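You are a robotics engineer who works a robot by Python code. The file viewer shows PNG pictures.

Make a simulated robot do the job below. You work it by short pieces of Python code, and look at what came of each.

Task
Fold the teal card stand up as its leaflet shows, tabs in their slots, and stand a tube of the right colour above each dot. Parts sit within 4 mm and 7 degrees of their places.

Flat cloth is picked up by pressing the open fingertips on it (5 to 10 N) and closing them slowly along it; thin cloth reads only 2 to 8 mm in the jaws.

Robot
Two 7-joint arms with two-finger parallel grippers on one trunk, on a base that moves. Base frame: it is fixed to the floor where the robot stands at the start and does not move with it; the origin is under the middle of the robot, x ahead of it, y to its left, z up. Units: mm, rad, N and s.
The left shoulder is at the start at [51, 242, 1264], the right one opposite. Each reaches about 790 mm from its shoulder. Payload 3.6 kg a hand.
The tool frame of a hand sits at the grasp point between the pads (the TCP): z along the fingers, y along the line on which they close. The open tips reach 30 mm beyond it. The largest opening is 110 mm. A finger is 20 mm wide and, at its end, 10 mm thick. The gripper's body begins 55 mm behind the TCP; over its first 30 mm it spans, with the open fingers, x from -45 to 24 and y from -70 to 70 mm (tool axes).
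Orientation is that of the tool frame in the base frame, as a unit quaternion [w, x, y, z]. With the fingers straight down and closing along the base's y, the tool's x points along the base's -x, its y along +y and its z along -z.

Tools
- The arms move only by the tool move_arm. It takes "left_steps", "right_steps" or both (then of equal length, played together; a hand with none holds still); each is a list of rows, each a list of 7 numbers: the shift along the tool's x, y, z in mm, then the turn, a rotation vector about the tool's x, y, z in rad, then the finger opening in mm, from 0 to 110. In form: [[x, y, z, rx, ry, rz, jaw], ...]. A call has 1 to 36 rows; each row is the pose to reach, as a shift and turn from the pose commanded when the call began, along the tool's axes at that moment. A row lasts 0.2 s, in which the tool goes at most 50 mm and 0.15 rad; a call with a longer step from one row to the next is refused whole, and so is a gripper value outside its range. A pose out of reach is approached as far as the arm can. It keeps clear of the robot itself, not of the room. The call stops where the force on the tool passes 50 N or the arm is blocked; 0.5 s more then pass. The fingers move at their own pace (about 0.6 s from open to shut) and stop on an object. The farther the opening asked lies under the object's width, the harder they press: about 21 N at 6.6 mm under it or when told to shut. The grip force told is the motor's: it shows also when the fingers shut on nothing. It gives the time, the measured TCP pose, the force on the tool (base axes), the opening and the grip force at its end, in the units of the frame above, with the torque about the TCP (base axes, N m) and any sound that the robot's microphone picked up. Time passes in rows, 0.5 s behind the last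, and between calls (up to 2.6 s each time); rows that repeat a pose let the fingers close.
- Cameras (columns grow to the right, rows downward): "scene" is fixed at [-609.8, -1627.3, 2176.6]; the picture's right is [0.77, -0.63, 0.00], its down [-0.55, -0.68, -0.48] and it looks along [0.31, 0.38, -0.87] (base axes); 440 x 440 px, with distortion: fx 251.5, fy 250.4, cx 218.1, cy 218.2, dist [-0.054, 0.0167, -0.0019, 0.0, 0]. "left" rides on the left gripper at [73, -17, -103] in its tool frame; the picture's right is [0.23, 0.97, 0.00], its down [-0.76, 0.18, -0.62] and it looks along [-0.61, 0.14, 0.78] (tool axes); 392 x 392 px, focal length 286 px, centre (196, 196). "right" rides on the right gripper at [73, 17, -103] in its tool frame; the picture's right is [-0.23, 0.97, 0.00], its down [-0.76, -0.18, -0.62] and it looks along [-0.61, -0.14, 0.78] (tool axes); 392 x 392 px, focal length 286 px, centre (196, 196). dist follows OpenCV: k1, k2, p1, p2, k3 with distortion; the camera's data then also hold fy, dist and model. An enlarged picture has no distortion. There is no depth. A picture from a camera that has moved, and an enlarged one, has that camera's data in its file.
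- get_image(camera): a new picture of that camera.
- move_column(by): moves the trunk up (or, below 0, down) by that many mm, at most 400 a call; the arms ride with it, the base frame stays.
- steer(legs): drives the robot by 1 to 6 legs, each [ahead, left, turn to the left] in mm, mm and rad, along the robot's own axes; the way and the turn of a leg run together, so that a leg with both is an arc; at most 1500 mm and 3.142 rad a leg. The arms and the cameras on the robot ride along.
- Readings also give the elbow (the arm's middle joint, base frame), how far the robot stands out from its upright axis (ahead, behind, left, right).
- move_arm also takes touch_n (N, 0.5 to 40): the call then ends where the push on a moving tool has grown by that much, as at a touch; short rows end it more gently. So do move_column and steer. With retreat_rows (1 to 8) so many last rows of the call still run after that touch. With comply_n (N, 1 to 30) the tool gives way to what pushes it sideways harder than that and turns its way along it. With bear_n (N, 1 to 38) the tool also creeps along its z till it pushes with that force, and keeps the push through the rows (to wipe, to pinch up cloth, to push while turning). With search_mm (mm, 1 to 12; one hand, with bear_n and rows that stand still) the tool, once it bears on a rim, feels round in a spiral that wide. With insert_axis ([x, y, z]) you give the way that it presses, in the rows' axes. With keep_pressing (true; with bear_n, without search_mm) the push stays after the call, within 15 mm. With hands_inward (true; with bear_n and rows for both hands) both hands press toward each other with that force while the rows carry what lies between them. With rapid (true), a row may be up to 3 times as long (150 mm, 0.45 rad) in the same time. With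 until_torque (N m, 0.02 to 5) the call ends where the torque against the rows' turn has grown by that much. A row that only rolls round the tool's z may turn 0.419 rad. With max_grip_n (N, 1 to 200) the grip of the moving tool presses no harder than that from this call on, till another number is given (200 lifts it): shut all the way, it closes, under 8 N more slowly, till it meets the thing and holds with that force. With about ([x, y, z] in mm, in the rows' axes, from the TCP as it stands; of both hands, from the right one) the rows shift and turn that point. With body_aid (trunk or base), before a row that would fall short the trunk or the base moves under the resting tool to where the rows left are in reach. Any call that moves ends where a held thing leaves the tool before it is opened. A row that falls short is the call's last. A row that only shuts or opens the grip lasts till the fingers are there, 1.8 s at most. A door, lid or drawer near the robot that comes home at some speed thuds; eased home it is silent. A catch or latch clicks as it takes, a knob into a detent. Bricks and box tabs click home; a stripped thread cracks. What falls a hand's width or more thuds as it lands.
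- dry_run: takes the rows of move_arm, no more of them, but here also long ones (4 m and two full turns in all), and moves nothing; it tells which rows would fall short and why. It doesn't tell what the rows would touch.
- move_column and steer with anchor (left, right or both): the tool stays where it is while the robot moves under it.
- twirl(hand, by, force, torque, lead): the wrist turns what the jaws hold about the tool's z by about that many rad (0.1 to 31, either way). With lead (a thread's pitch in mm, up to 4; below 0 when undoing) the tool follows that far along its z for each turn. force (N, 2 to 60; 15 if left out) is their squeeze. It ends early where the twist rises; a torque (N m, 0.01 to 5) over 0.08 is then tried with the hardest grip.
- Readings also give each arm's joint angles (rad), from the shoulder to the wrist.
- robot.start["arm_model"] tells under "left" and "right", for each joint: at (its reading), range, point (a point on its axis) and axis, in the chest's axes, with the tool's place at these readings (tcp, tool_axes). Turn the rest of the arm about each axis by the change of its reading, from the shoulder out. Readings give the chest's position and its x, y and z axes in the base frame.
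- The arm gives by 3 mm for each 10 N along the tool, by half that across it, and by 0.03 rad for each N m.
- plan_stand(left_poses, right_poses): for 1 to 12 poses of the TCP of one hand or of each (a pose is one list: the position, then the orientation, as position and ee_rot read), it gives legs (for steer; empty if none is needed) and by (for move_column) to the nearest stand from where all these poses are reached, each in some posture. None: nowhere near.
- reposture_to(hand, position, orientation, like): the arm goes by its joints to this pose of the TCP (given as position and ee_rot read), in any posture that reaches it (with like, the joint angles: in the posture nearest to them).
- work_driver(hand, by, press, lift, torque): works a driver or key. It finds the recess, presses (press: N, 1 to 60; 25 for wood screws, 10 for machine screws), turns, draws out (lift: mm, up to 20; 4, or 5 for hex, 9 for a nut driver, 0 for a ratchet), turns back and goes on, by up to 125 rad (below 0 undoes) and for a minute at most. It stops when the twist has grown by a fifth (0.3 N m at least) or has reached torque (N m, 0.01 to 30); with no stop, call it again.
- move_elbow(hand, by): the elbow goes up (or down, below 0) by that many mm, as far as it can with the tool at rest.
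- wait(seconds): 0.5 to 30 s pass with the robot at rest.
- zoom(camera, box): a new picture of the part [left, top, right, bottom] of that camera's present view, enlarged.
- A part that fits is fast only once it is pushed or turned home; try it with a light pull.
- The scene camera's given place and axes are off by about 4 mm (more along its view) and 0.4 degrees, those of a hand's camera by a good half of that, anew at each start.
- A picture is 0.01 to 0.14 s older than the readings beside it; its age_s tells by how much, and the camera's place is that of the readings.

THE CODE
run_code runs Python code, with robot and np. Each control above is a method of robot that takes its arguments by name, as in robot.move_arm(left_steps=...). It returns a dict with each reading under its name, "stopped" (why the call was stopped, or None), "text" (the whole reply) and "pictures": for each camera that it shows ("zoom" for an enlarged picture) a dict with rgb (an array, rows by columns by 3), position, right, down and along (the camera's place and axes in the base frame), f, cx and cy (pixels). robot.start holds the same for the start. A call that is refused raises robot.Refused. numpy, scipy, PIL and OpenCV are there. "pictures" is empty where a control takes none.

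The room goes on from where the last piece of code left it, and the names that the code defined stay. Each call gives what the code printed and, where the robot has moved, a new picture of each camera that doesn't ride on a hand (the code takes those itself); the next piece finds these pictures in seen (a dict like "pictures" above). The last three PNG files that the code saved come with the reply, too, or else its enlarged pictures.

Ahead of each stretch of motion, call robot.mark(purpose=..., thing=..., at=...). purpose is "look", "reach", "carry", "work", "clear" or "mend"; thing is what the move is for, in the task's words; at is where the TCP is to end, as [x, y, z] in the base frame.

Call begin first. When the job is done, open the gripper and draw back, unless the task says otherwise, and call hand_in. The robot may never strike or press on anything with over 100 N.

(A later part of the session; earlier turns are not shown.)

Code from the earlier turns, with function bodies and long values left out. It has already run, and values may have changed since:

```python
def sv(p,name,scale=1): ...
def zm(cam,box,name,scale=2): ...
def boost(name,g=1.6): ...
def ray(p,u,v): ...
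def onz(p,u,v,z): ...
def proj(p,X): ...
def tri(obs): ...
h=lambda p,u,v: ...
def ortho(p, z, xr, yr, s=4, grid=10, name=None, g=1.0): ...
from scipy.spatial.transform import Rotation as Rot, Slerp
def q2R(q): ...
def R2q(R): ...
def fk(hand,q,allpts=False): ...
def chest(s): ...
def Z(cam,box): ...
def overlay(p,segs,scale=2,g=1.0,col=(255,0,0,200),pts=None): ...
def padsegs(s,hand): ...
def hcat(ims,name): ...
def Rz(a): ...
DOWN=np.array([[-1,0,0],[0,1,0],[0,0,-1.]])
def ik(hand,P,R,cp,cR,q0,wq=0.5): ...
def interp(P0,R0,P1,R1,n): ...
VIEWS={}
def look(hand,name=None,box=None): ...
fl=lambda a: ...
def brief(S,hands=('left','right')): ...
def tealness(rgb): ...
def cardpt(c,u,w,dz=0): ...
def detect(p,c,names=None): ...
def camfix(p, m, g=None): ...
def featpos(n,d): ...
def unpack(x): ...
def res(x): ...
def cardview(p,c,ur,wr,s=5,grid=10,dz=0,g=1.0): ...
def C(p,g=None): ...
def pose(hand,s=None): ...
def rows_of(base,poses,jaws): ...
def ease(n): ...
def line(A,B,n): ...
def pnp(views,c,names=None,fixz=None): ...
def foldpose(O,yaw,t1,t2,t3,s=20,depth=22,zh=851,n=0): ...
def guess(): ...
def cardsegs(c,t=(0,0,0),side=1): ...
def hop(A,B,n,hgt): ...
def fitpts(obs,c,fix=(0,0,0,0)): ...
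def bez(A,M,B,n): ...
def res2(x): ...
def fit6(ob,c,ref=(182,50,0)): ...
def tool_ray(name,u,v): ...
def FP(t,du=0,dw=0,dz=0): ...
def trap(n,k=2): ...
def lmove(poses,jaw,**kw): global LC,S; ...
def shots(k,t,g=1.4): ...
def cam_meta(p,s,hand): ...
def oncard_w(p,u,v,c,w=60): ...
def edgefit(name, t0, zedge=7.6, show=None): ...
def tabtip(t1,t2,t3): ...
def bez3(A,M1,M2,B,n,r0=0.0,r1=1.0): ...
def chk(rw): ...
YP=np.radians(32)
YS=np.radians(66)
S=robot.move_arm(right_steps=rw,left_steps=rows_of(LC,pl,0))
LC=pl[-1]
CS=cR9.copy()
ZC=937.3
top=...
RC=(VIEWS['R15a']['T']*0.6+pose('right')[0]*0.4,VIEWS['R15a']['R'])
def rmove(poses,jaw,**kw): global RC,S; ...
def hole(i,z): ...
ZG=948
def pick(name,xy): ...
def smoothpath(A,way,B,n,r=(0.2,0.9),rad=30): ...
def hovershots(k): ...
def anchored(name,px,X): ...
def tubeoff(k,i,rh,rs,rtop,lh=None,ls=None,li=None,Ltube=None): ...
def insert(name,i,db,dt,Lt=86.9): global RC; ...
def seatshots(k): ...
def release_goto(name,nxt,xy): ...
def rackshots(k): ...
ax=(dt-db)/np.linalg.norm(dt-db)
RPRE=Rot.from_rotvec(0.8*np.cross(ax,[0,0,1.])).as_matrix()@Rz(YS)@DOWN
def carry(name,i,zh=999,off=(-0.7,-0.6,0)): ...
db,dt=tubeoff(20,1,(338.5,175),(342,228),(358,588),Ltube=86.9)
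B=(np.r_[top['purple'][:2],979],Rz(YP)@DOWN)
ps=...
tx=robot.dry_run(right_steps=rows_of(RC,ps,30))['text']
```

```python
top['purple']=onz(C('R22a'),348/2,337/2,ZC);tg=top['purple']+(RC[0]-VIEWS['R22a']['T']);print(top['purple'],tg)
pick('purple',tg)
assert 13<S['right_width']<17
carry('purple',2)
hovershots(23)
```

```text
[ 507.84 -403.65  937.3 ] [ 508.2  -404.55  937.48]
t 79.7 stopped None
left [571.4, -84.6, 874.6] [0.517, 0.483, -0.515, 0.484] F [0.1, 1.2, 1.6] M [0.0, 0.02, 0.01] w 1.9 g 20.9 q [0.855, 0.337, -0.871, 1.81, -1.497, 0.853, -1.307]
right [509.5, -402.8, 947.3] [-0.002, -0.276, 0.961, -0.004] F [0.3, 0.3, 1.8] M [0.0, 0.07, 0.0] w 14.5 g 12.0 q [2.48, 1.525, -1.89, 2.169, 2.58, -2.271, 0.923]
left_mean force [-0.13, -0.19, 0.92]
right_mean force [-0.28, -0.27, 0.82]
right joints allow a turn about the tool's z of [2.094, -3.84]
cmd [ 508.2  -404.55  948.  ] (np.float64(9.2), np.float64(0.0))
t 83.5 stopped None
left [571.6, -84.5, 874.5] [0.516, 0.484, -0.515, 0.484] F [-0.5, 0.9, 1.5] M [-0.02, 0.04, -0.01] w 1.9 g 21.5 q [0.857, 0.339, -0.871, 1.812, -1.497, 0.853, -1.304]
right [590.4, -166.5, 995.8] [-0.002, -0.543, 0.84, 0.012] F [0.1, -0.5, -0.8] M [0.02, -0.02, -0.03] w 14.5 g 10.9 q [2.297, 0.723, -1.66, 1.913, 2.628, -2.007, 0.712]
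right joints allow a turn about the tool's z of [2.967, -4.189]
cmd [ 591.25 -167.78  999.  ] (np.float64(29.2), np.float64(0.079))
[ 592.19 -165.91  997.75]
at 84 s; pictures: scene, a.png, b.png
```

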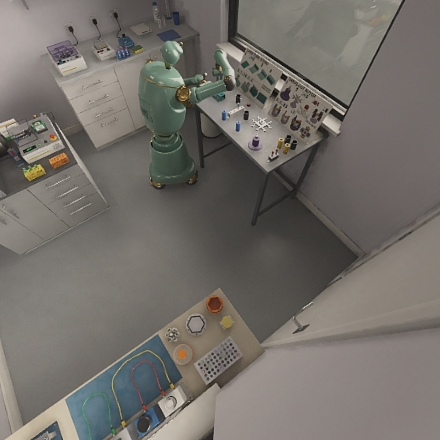

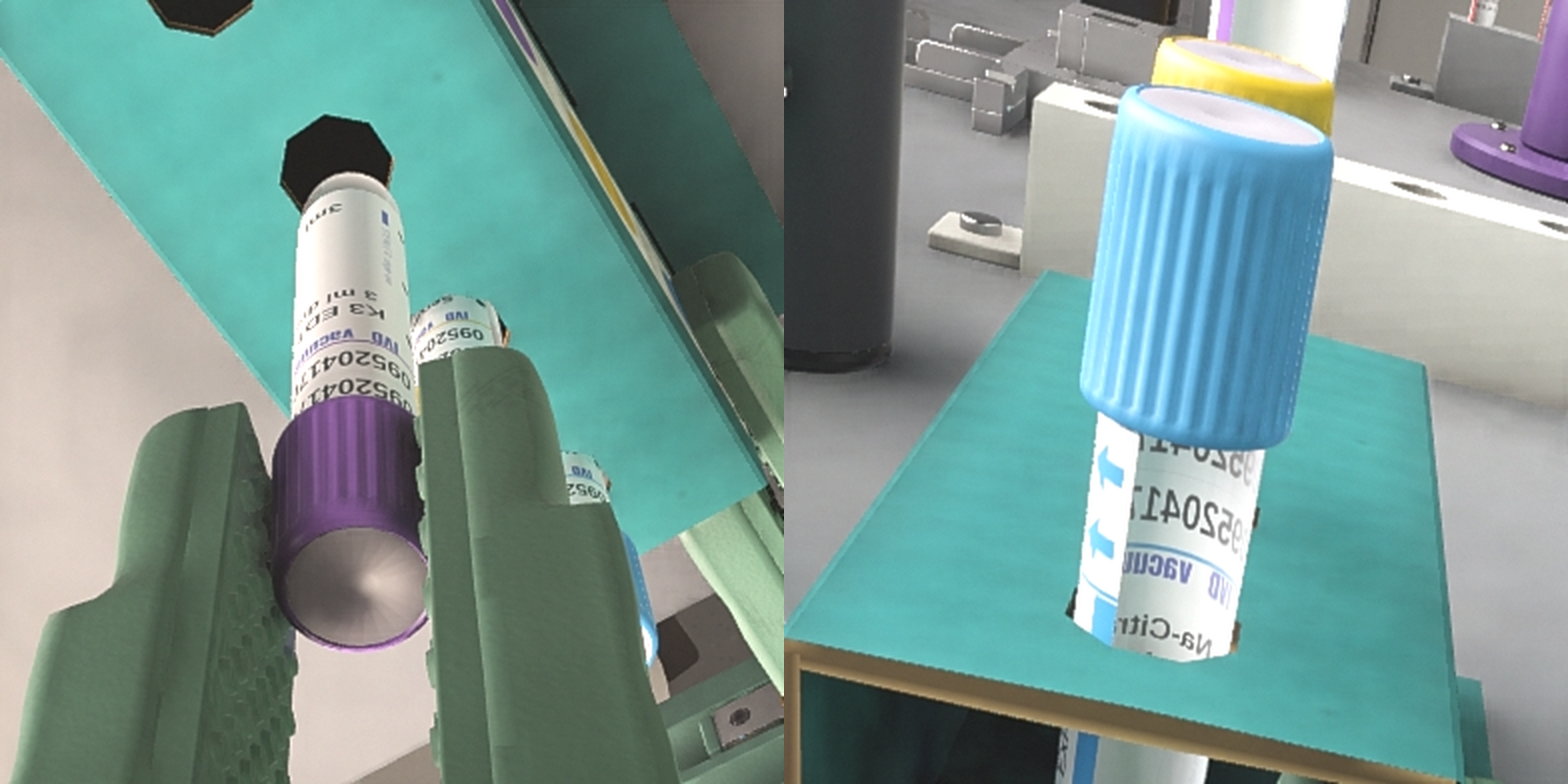

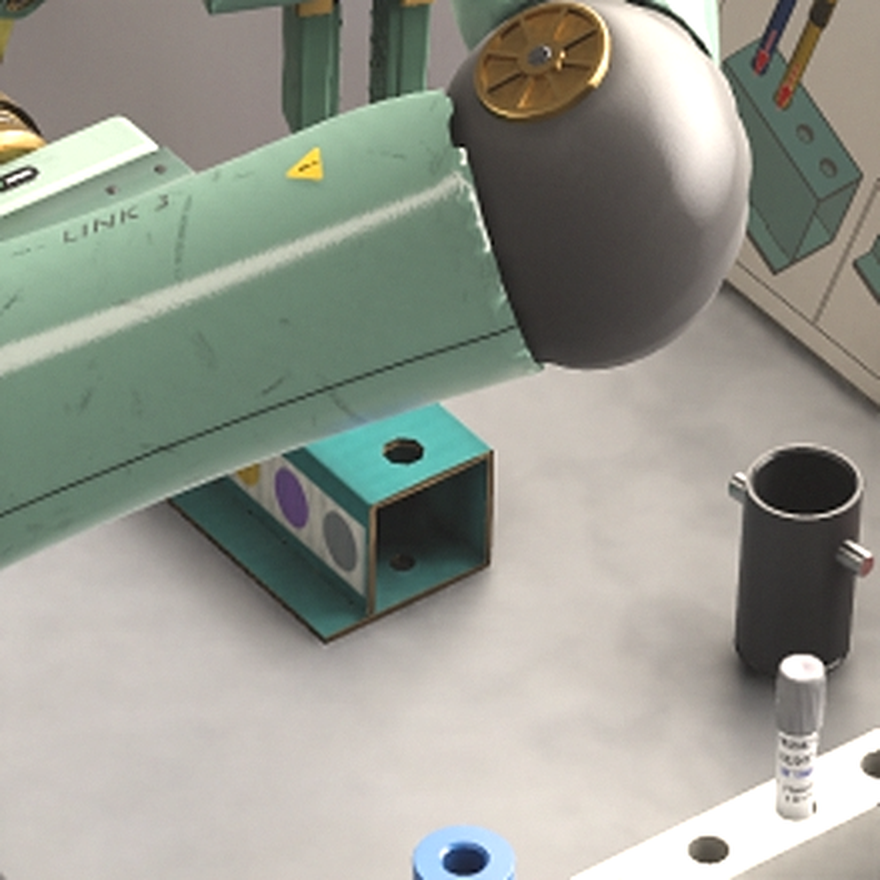

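```python
db,dt=tubeoff(23,2,(336,170),(350,218),(357,586),Ltube=86.9)
assert np.linalg.norm(db[:2])<4
db[2]-=0.5;dt[2]-=0.5
insert('purple',2,db,dt)
seatshots(24)
```

```text
R23a anchor shift [0.34 0.   0.  ]
right only: sphere-hole [-1.42  0.65 16.85]
top-hole [-0.26  0.99 93.75]
t 86.7 stopped None
left [571.7, -84.5, 874.5] [0.516, 0.484, -0.515, 0.484] F [0.4, 0.7, 1.8] M [0.09, 0.09, 0.03] w 1.9 g 21.1 q [0.857, 0.339, -0.871, 1.813, -1.501, 0.852, -1.299]
right [591.9, -169.1, 944.6] [0.008, -0.543, 0.84, 0.011] F [0.0, 0.0, 1.5] M [-0.02, 0.01, 0.01] w 14.5 g 10.8 q [2.164, 0.761, -1.658, 1.995, 2.438, -1.904, 0.695]
right joints allow a turn about the tool's z of [2.967, -4.363]
cmd [ 591.36 -168.81  944.36] (np.float64(4.5), np.float64(0.008))
[ 591.34 -168.21  943.16]
at 87 s; pictures: scene, a.png
```

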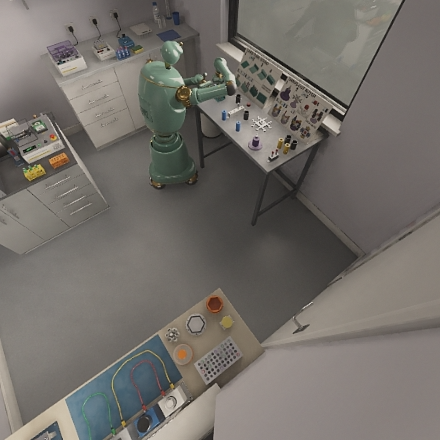

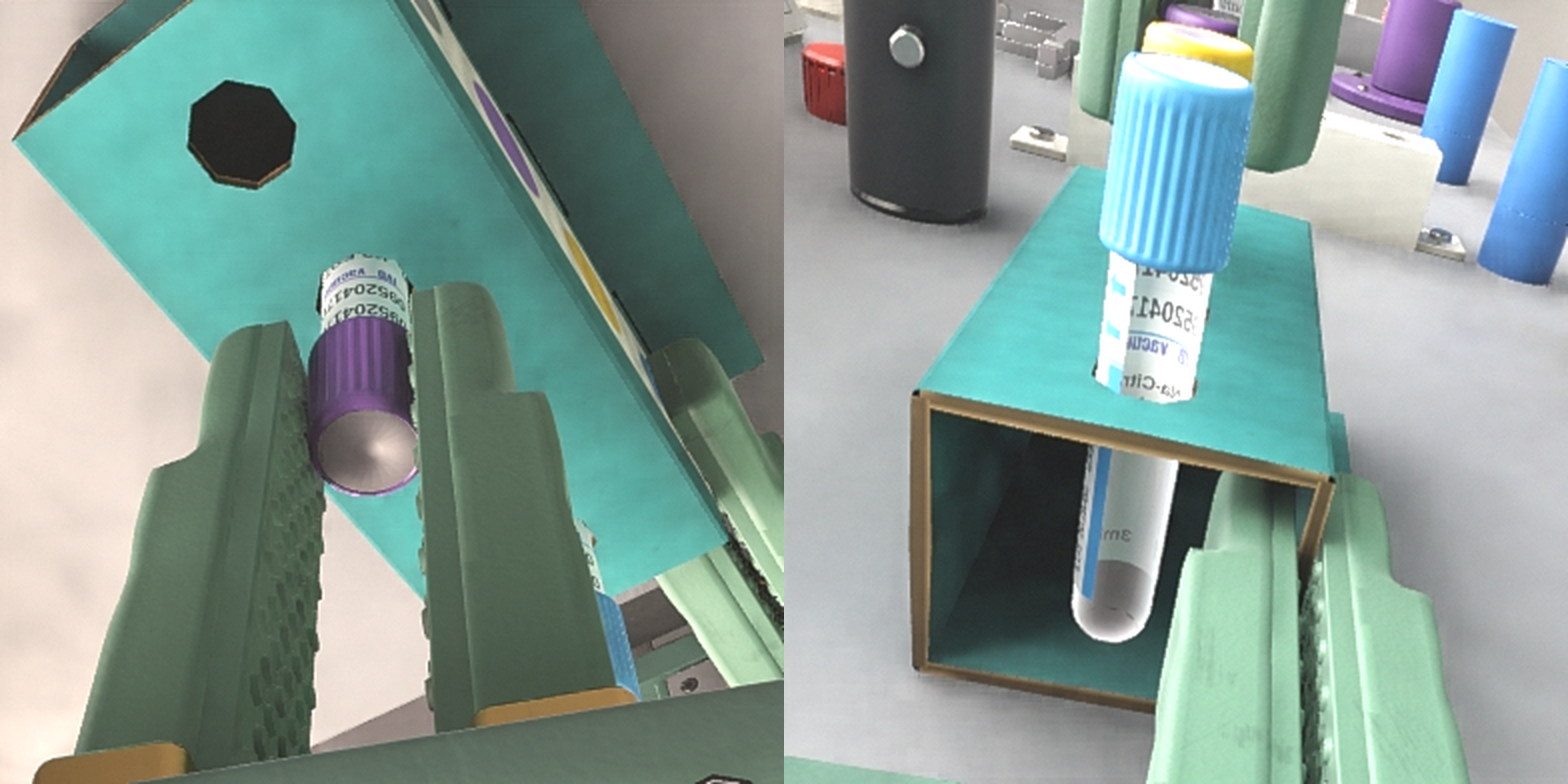

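```python
tg=top['grey']+[-0.5,-0.4,0]
robot.mark(purpose='clear',thing='purple tube',at=fl(RC[0]))
rmove([(RC[0]+[0,0,0.5],RC[1])],28)
Gp=(np.r_[tg[:2],ZG],Rz(YP)@DOWN)
robot.mark(purpose='reach',thing='grey tube',at=fl(Gp[0]))
ps=smoothpath(RC,[np.r_[RC[0][:2],997],np.r_[tg[:2],997]],Gp,16,r=(0.2,0.8),rad=[(26,50),(50,22)])
rmove(ps+[Gp]*5,list(np.interp(np.arange(17),[3,5],[28,32]))+[0]*4,max_grip_n=14)
assert 13<S['right_width']<17 and np.linalg.norm(S['right_ft_force'])<8
carry('grey',3)
hovershots(25)
```

```text
t 87.6 stopped None
left [571.5, -84.5, 874.5] [0.516, 0.484, -0.515, 0.484] F [-0.4, 0.3, 0.5] M [-0.01, 0.03, -0.03] w 1.9 g 21.1 q [0.857, 0.339, -0.871, 1.812, -1.497, 0.853, -1.304]
right [591.8, -168.9, 942.8] [0.008, -0.543, 0.84, 0.011] F [0.3, -0.4, 0.1] M [0.02, -0.01, 0.06] w 28.5 g 0.1 q [2.164, 0.763, -1.658, 1.997, 2.436, -1.904, 0.695]
right joints allow a turn about the tool's z of [2.967, -4.363]
cmd [ 591.36 -168.81  944.86] (np.float64(0.5), np.float64(0.0))
t 92.8 stopped None
left [571.5, -84.6, 874.5] [0.517, 0.484, -0.515, 0.484] F [-0.3, -0.2, 1.0] M [0.04, 0.02, -0.01] w 1.9 g 21.0 q [0.857, 0.339, -0.871, 1.812, -1.499, 0.853, -1.304]
right [580.6, -408.2, 947.3] [-0.004, -0.275, 0.961, -0.003] F [0.5, -0.8, 0.2] M [-0.01, 0.0, 0.0] w 14.6 g 12.5 q [2.323, 1.328, -1.815, 1.904, 2.487, -2.157, 0.768]
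left_mean force [-0.05, 0.15, 0.97]
right_mean force [0.01, -0.16, 0.14]
right joints allow a turn about the tool's z of [2.443, -4.189]
cmd [ 580.19 -407.89  948.  ] (np.float64(29.4), np.float64(0.092))
t 96.3 stopped None
left [571.6, -84.5, 874.5] [0.518, 0.483, -0.515, 0.483] F [0.1, 0.0, 0.9] M [0.0, 0.02, -0.01] w 1.9 g 21.1 q [0.853, 0.337, -0.871, 1.806, -1.496, 0.855, -1.311]
right [589.7, -194.6, 997.7] [0.0, -0.543, 0.84, 0.011] F [0.6, 0.0, 0.4] M [0.03, 0.04, 0.01] w 14.5 g 12.8 q [2.295, 0.81, -1.658, 1.939, 2.635, -2.044, 0.675]
right joints allow a turn about the tool's z of [2.967, -4.189]
cmd [ 589.35 -196.72  999.  ] (np.float64(25.5), np.float64(0.079))
[ 589.76 -196.09  998.24]
at 96 s; pictures: scene, a.png, b.png
```

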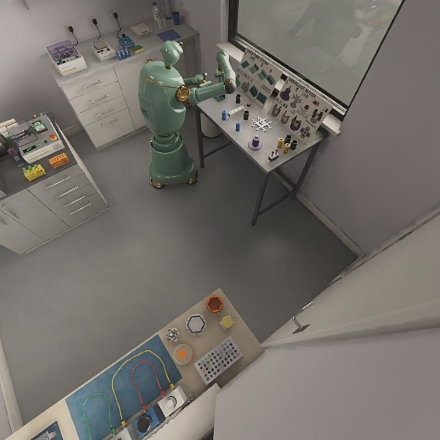

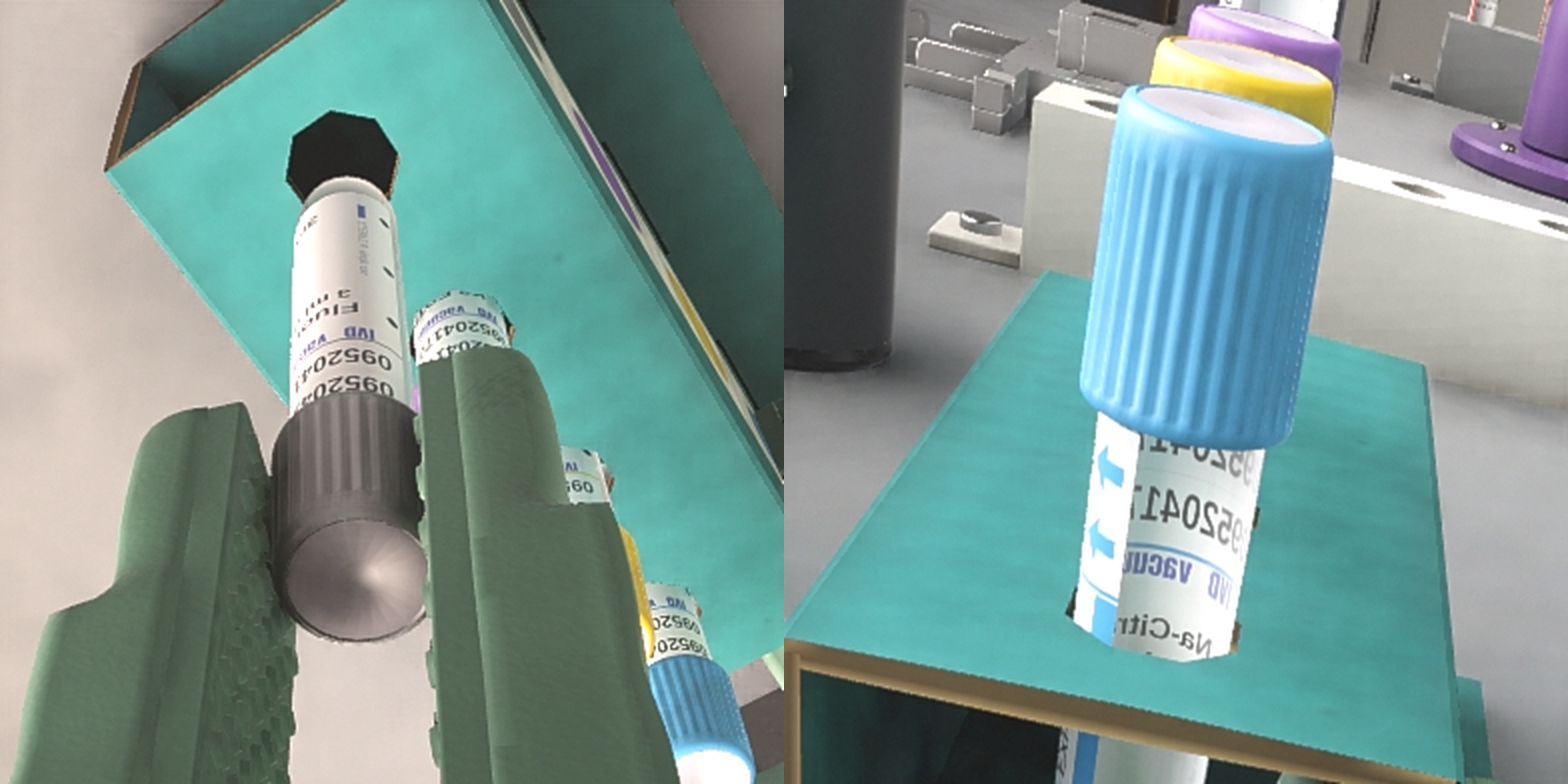

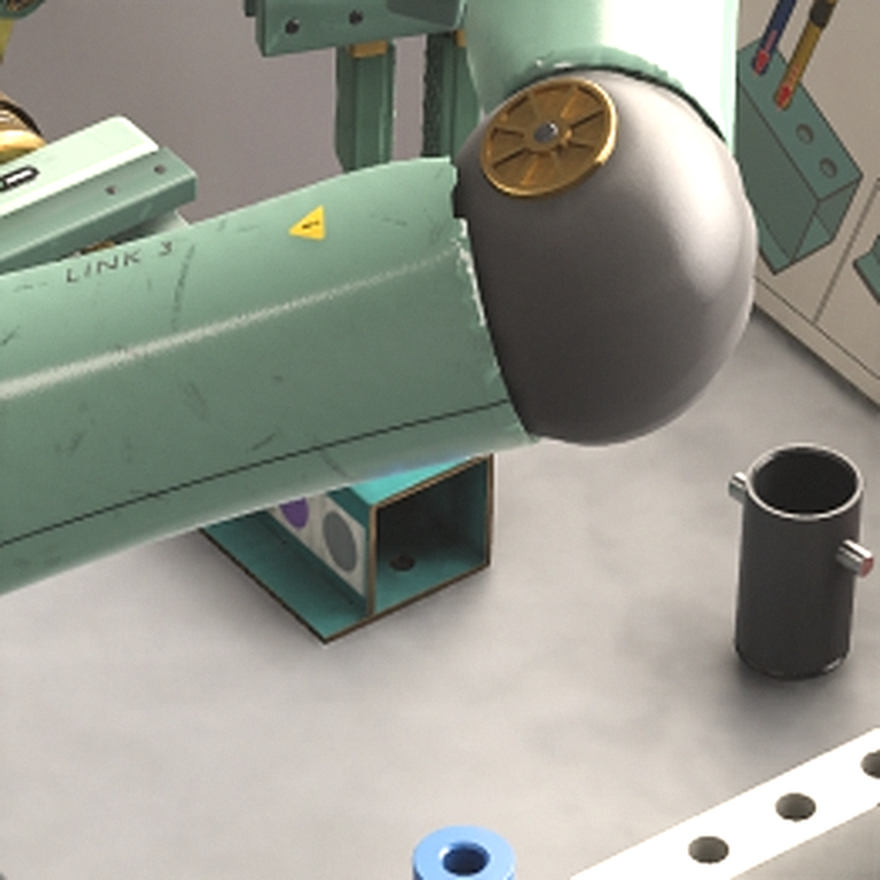

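```python
db,dt=tubeoff(25,3,(342,166),(345,223),(356,578),Ltube=86.9)
assert np.linalg.norm(db[:2])<4
db[2]-=0.9;dt[2]-=0.9
insert('grey',3,db,dt)
seatshots(26)
```

```text
R25a anchor shift [1.38 0.95 0.  ]
right only: sphere-hole [ 0.21  0.55 17.34]
top-hole [-0.16 -0.   94.24]
t 99.9 stopped stopped in row 15 (right hand): the force on the tool changed by as much as was asked; the commanded pose now lies on the row's line, as far along as the tool got
left [571.5, -84.5, 874.4] [0.516, 0.484, -0.514, 0.485] F [0.8, 0.1, 0.8] M [0.05, 0.0, 0.01] w 1.9 g 21.3 q [0.853, 0.337, -0.871, 1.808, -1.496, 0.855, -1.311]
right [590.8, -196.7, 943.7] [-0.003, -0.544, 0.839, 0.011] F [0.3, 0.1, -1.0] M [-0.01, -0.01, 0.02] w 14.5 g 12.7 q [2.166, 0.833, -1.665, 2.0, 2.47, -1.953, 0.653]
right joints allow a turn about the tool's z of [2.967, -4.363]
stopped in row 15 (right hand) the force on the tool changed by as much as was asked; the commanded pose now lies on the row's line, as far along as the tool got
cmd [ 589.56 -196.65  944.26] (np.float64(4.5), np.float64(0.004))
[ 589.7  -197.52  943.72]
at 100 s; pictures: scene, a.png
```

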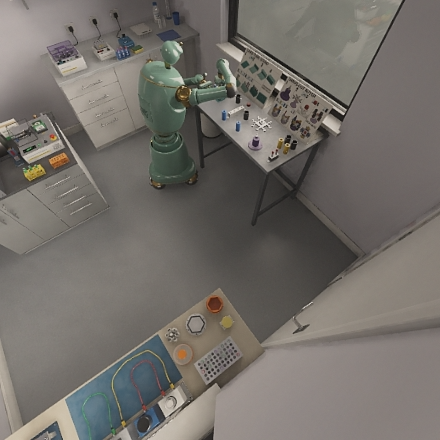

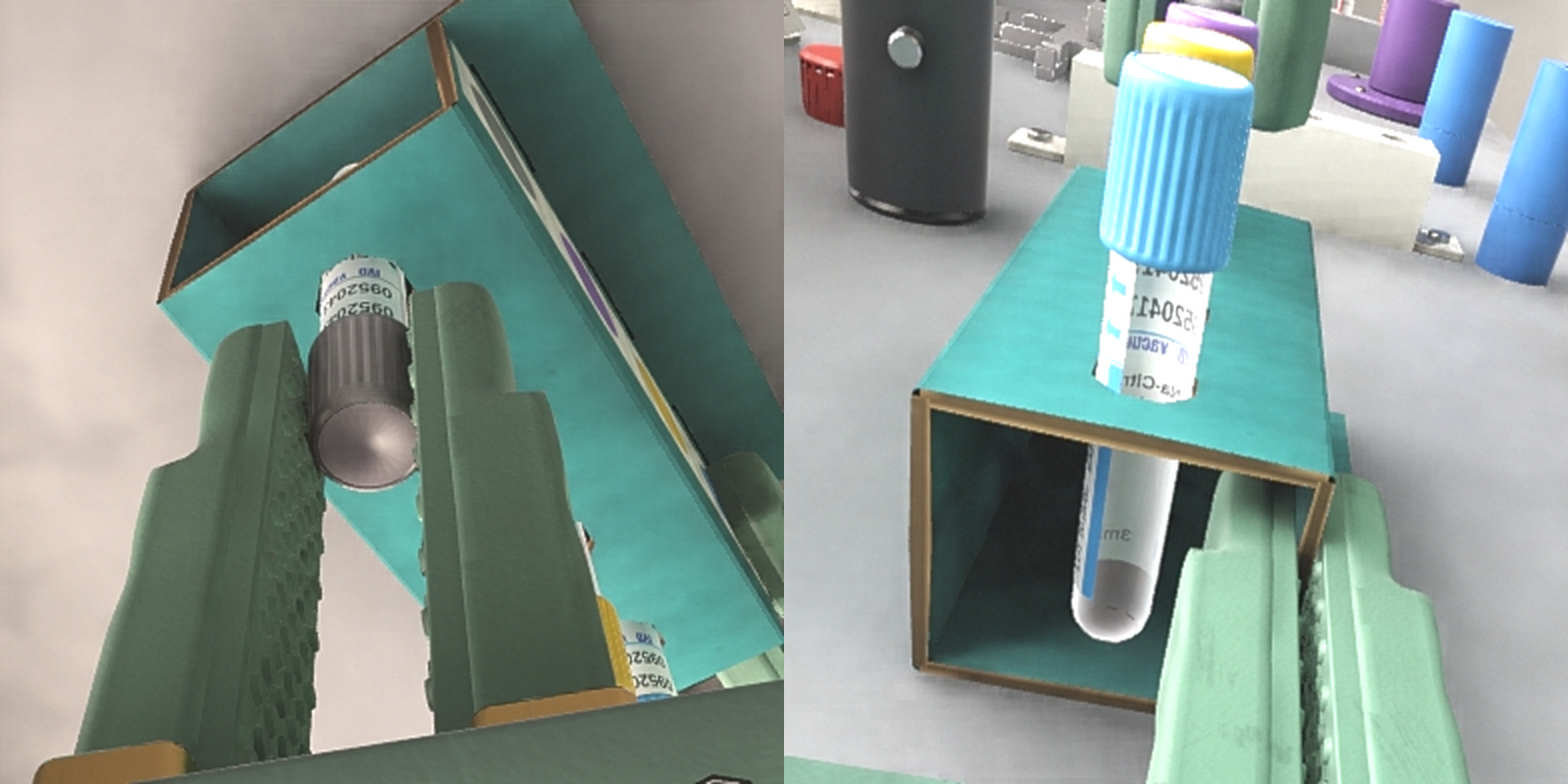

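```python
RC=(RC[0]+[0,0,0.7],RC[1])
BR=(RC[0]+[-40,-45,115],RC[1]);BL=(LC[0]+LC[1]@np.array([45,0,-110]),LC[1])
robot.mark(purpose='clear',thing='grey tube and card stand',at=fl(BR[0]))
S=robot.move_arm(left_steps=[[0,0,0,0,0,0,10]],right_steps=[[0,0,0,0,0,0,28]]);brief(S)
assert S['left_width']>7 and S['right_width']>22
n=9
pr=smoothpath(RC,[RC[0]+[0,0,70]],BR,n,rad=35);pl=smoothpath(LC,[LC[0]+LC[1]@np.array([0,0,-65])],BL,n,rad=25)
S=robot.move_arm(right_steps=rows_of(RC,pr,np.interp(np.arange(n),[4,8],[28,70])),left_steps=rows_of(LC,pl,np.interp(np.arange(n),[5,8],[10,60])));RC=pr[-1];LC=pl[-1];brief(S)
a=look('right','R27f');b=look('left','L27f');s=look('scene','S27',[185,55,335,205])
hcat([overlay(C(a),[]),overlay(C(b),[],g=1.3)],'a.png');overlay(s,[]).save('b.png')
```

```text
t 101.5 stopped None
left [570.2, -84.8, 875.2] [0.517, 0.483, -0.515, 0.483] F [-0.8, 0.4, 0.0] M [0.01, -0.02, -0.02] w 9.8 g 0.1 q [0.853, 0.339, -0.871, 1.812, -1.497, 0.853, -1.307]
right [589.6, -197.2, 943.8] [-0.003, -0.544, 0.839, 0.011] F [0.5, 0.5, 0.7] M [0.01, 0.01, -0.02] w 28.4 g 0.1 q [2.164, 0.831, -1.665, 2.002, 2.468, -1.953, 0.654]
left_mean force [-0.24, -0.02, 0.77]
right_mean force [0.21, -0.01, 0.0]
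left joints allow a turn about the tool's z of [1.571, -6.283]
right joints allow a turn about the tool's z of [2.967, -4.363]
t 103.8 stopped None
left [577.8, 24.7, 918.2] [0.518, 0.484, -0.517, 0.48] F [0.3, 0.2, -0.2] M [0.01, 0.0, 0.0] w 60.3 g 0.1 q [0.836, 0.602, -0.677, 1.953, -1.321, 1.018, -1.351]
right [550.8, -241.1, 1059.0] [-0.002, -0.544, 0.839, 0.011] F [0.0, -0.6, -0.1] M [0.01, 0.06, 0.0] w 69.3 g 0.1 q [2.808, 0.885, -2.07, 1.986, 2.855, -1.963, 0.461]
left joints allow a turn about the tool's z of [1.571, -5.934]
right joints allow a turn about the tool's z of [2.618, -3.491]
at 104 s; pictures: scene, a.png, b.png
```

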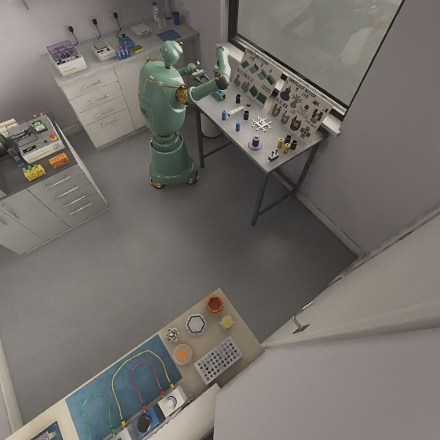

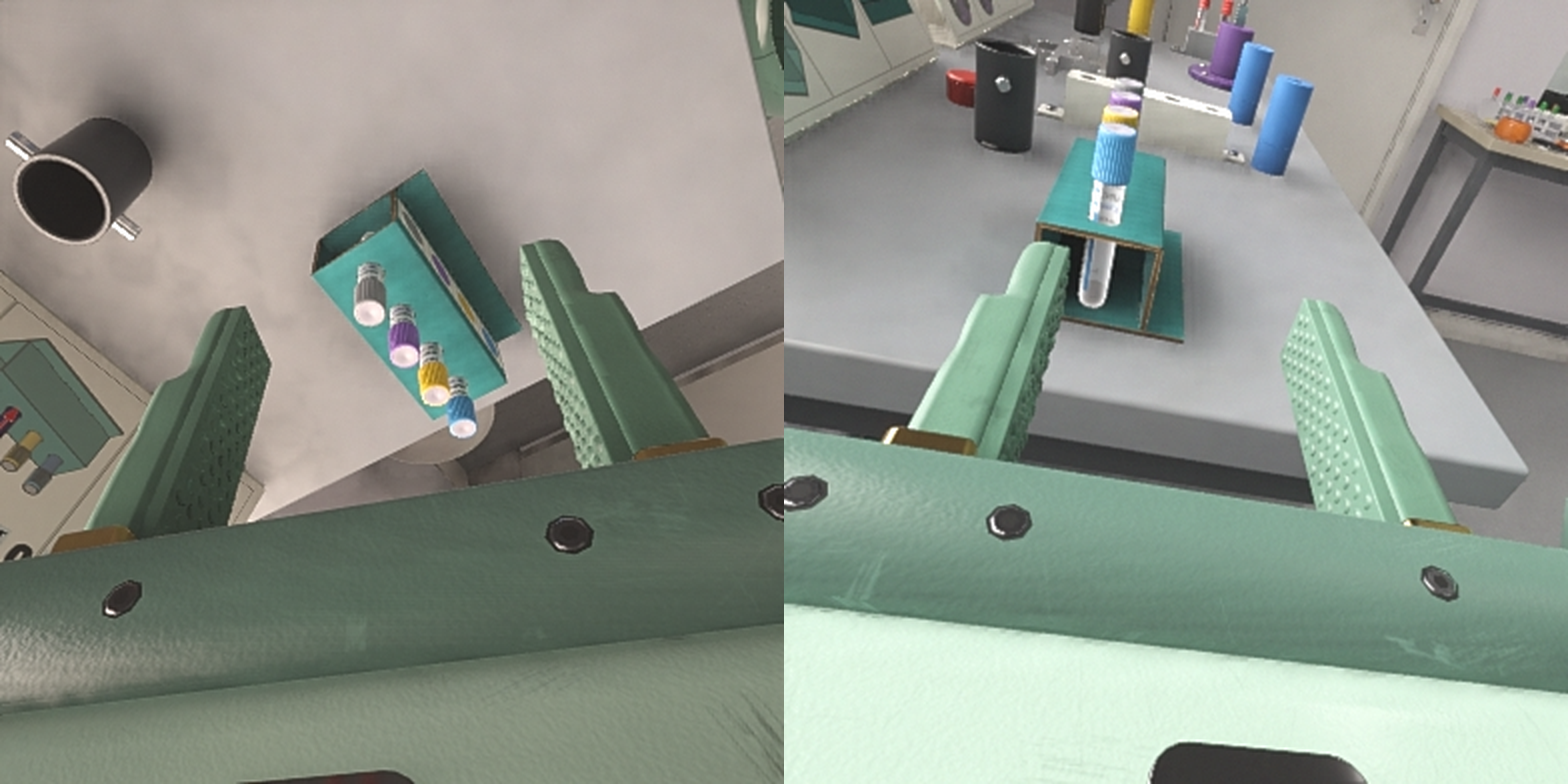

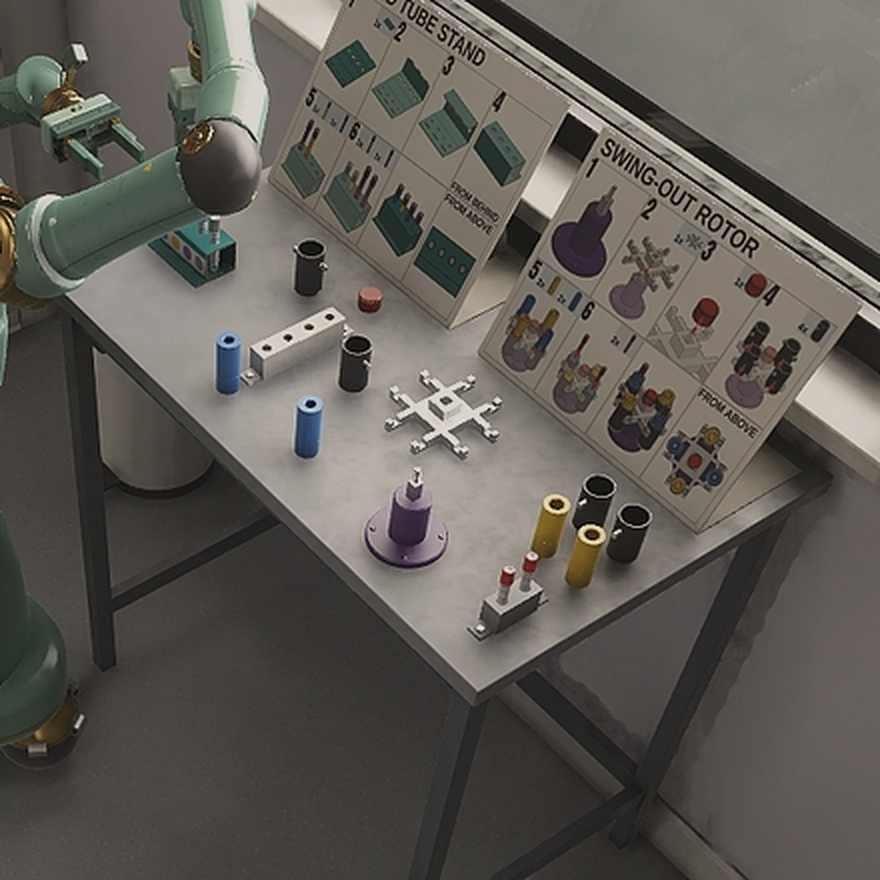

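```python
a=look('right','R27a',[135,80,280,225]);b=look('left','L27a',[90,32,235,177]);s=look('scene','S27a',[206,82,232,108])
def tsegs(): return [[hole(i,850),hole(i,933.5)] for i in range(4)]
def shifted(p,d): p['position']=p['position']+d;return p
hcat([overlay(C(a),cardsegs(CS,(90,90,90),side=(1,-1,-1,-1))[:0]+tsegs(),g=1.2),overlay(C(b),cardsegs(CS,(90,90,90),side=0)+tsegs(),g=1.4)],'a.png')
overlay(C(s),[],g=1.7).save('b.png')
```

```text
at 104 s; pictures: a.png, b.png
```

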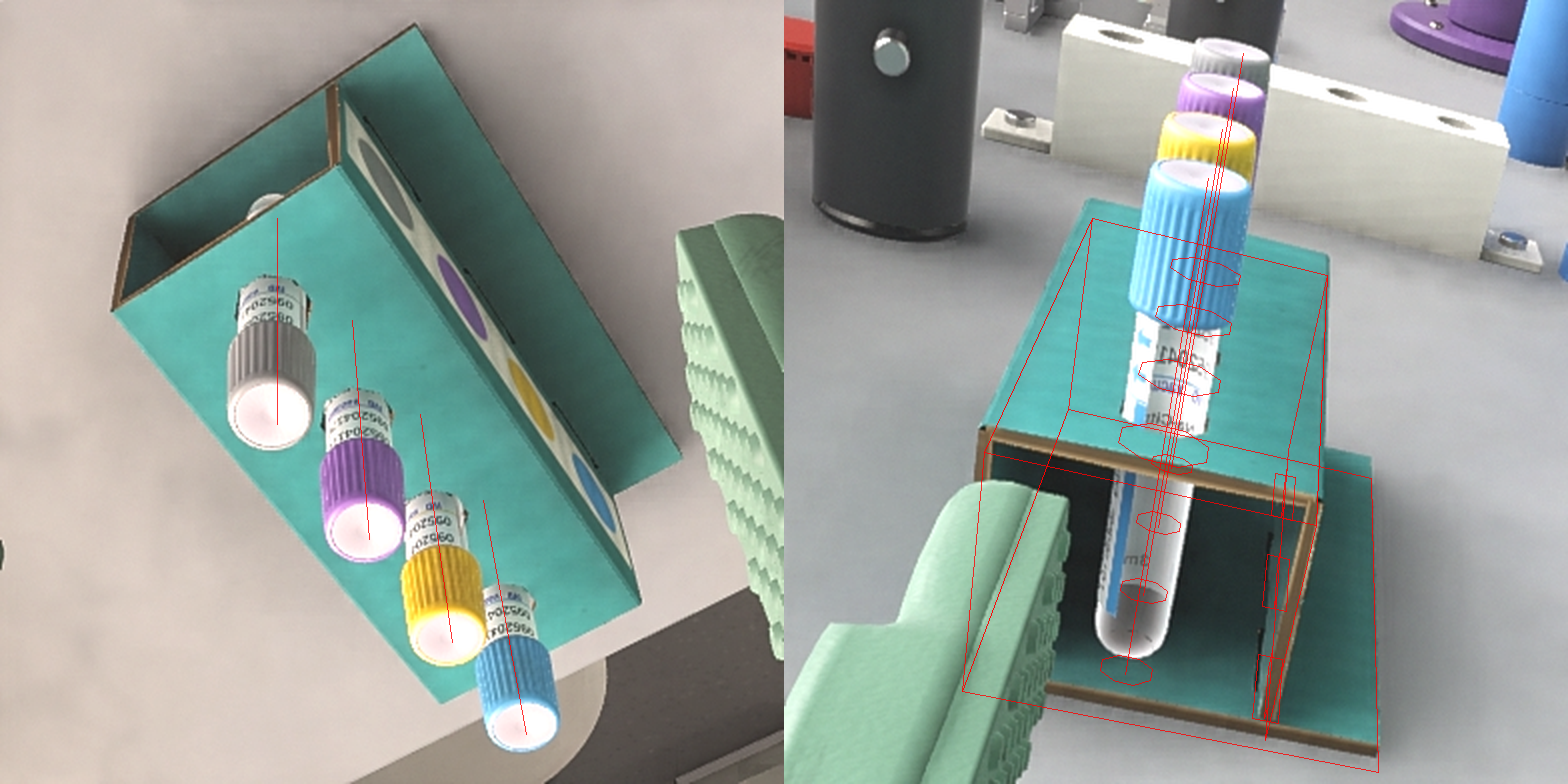

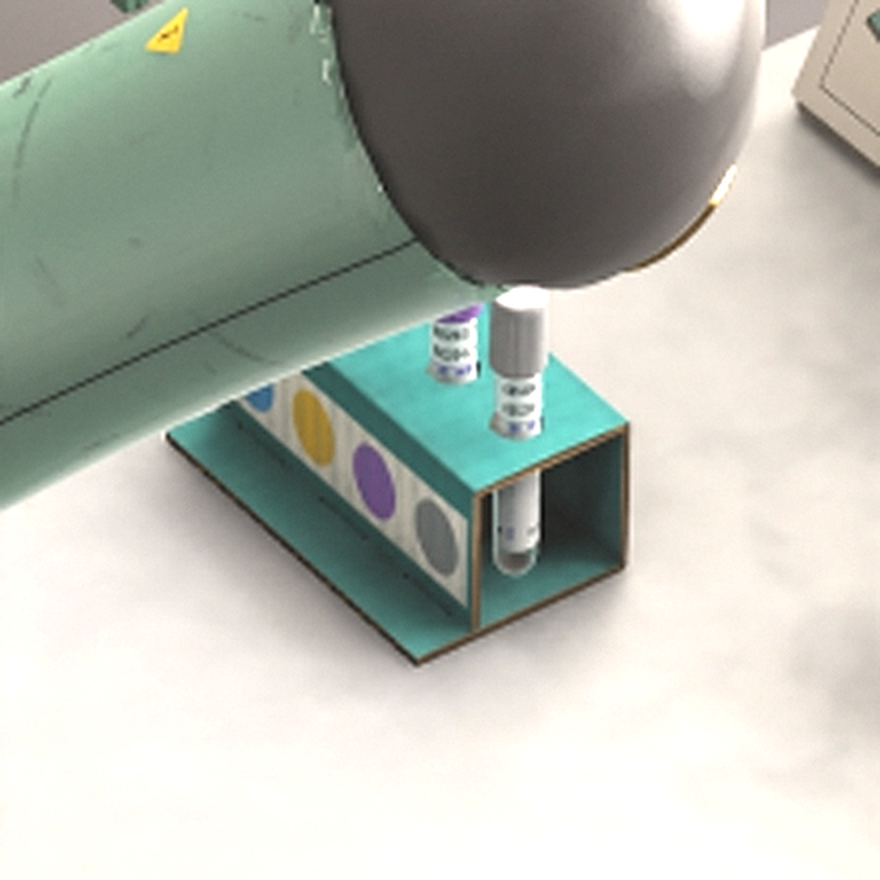

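Request:
hand_in()

```text
Handed in.
```

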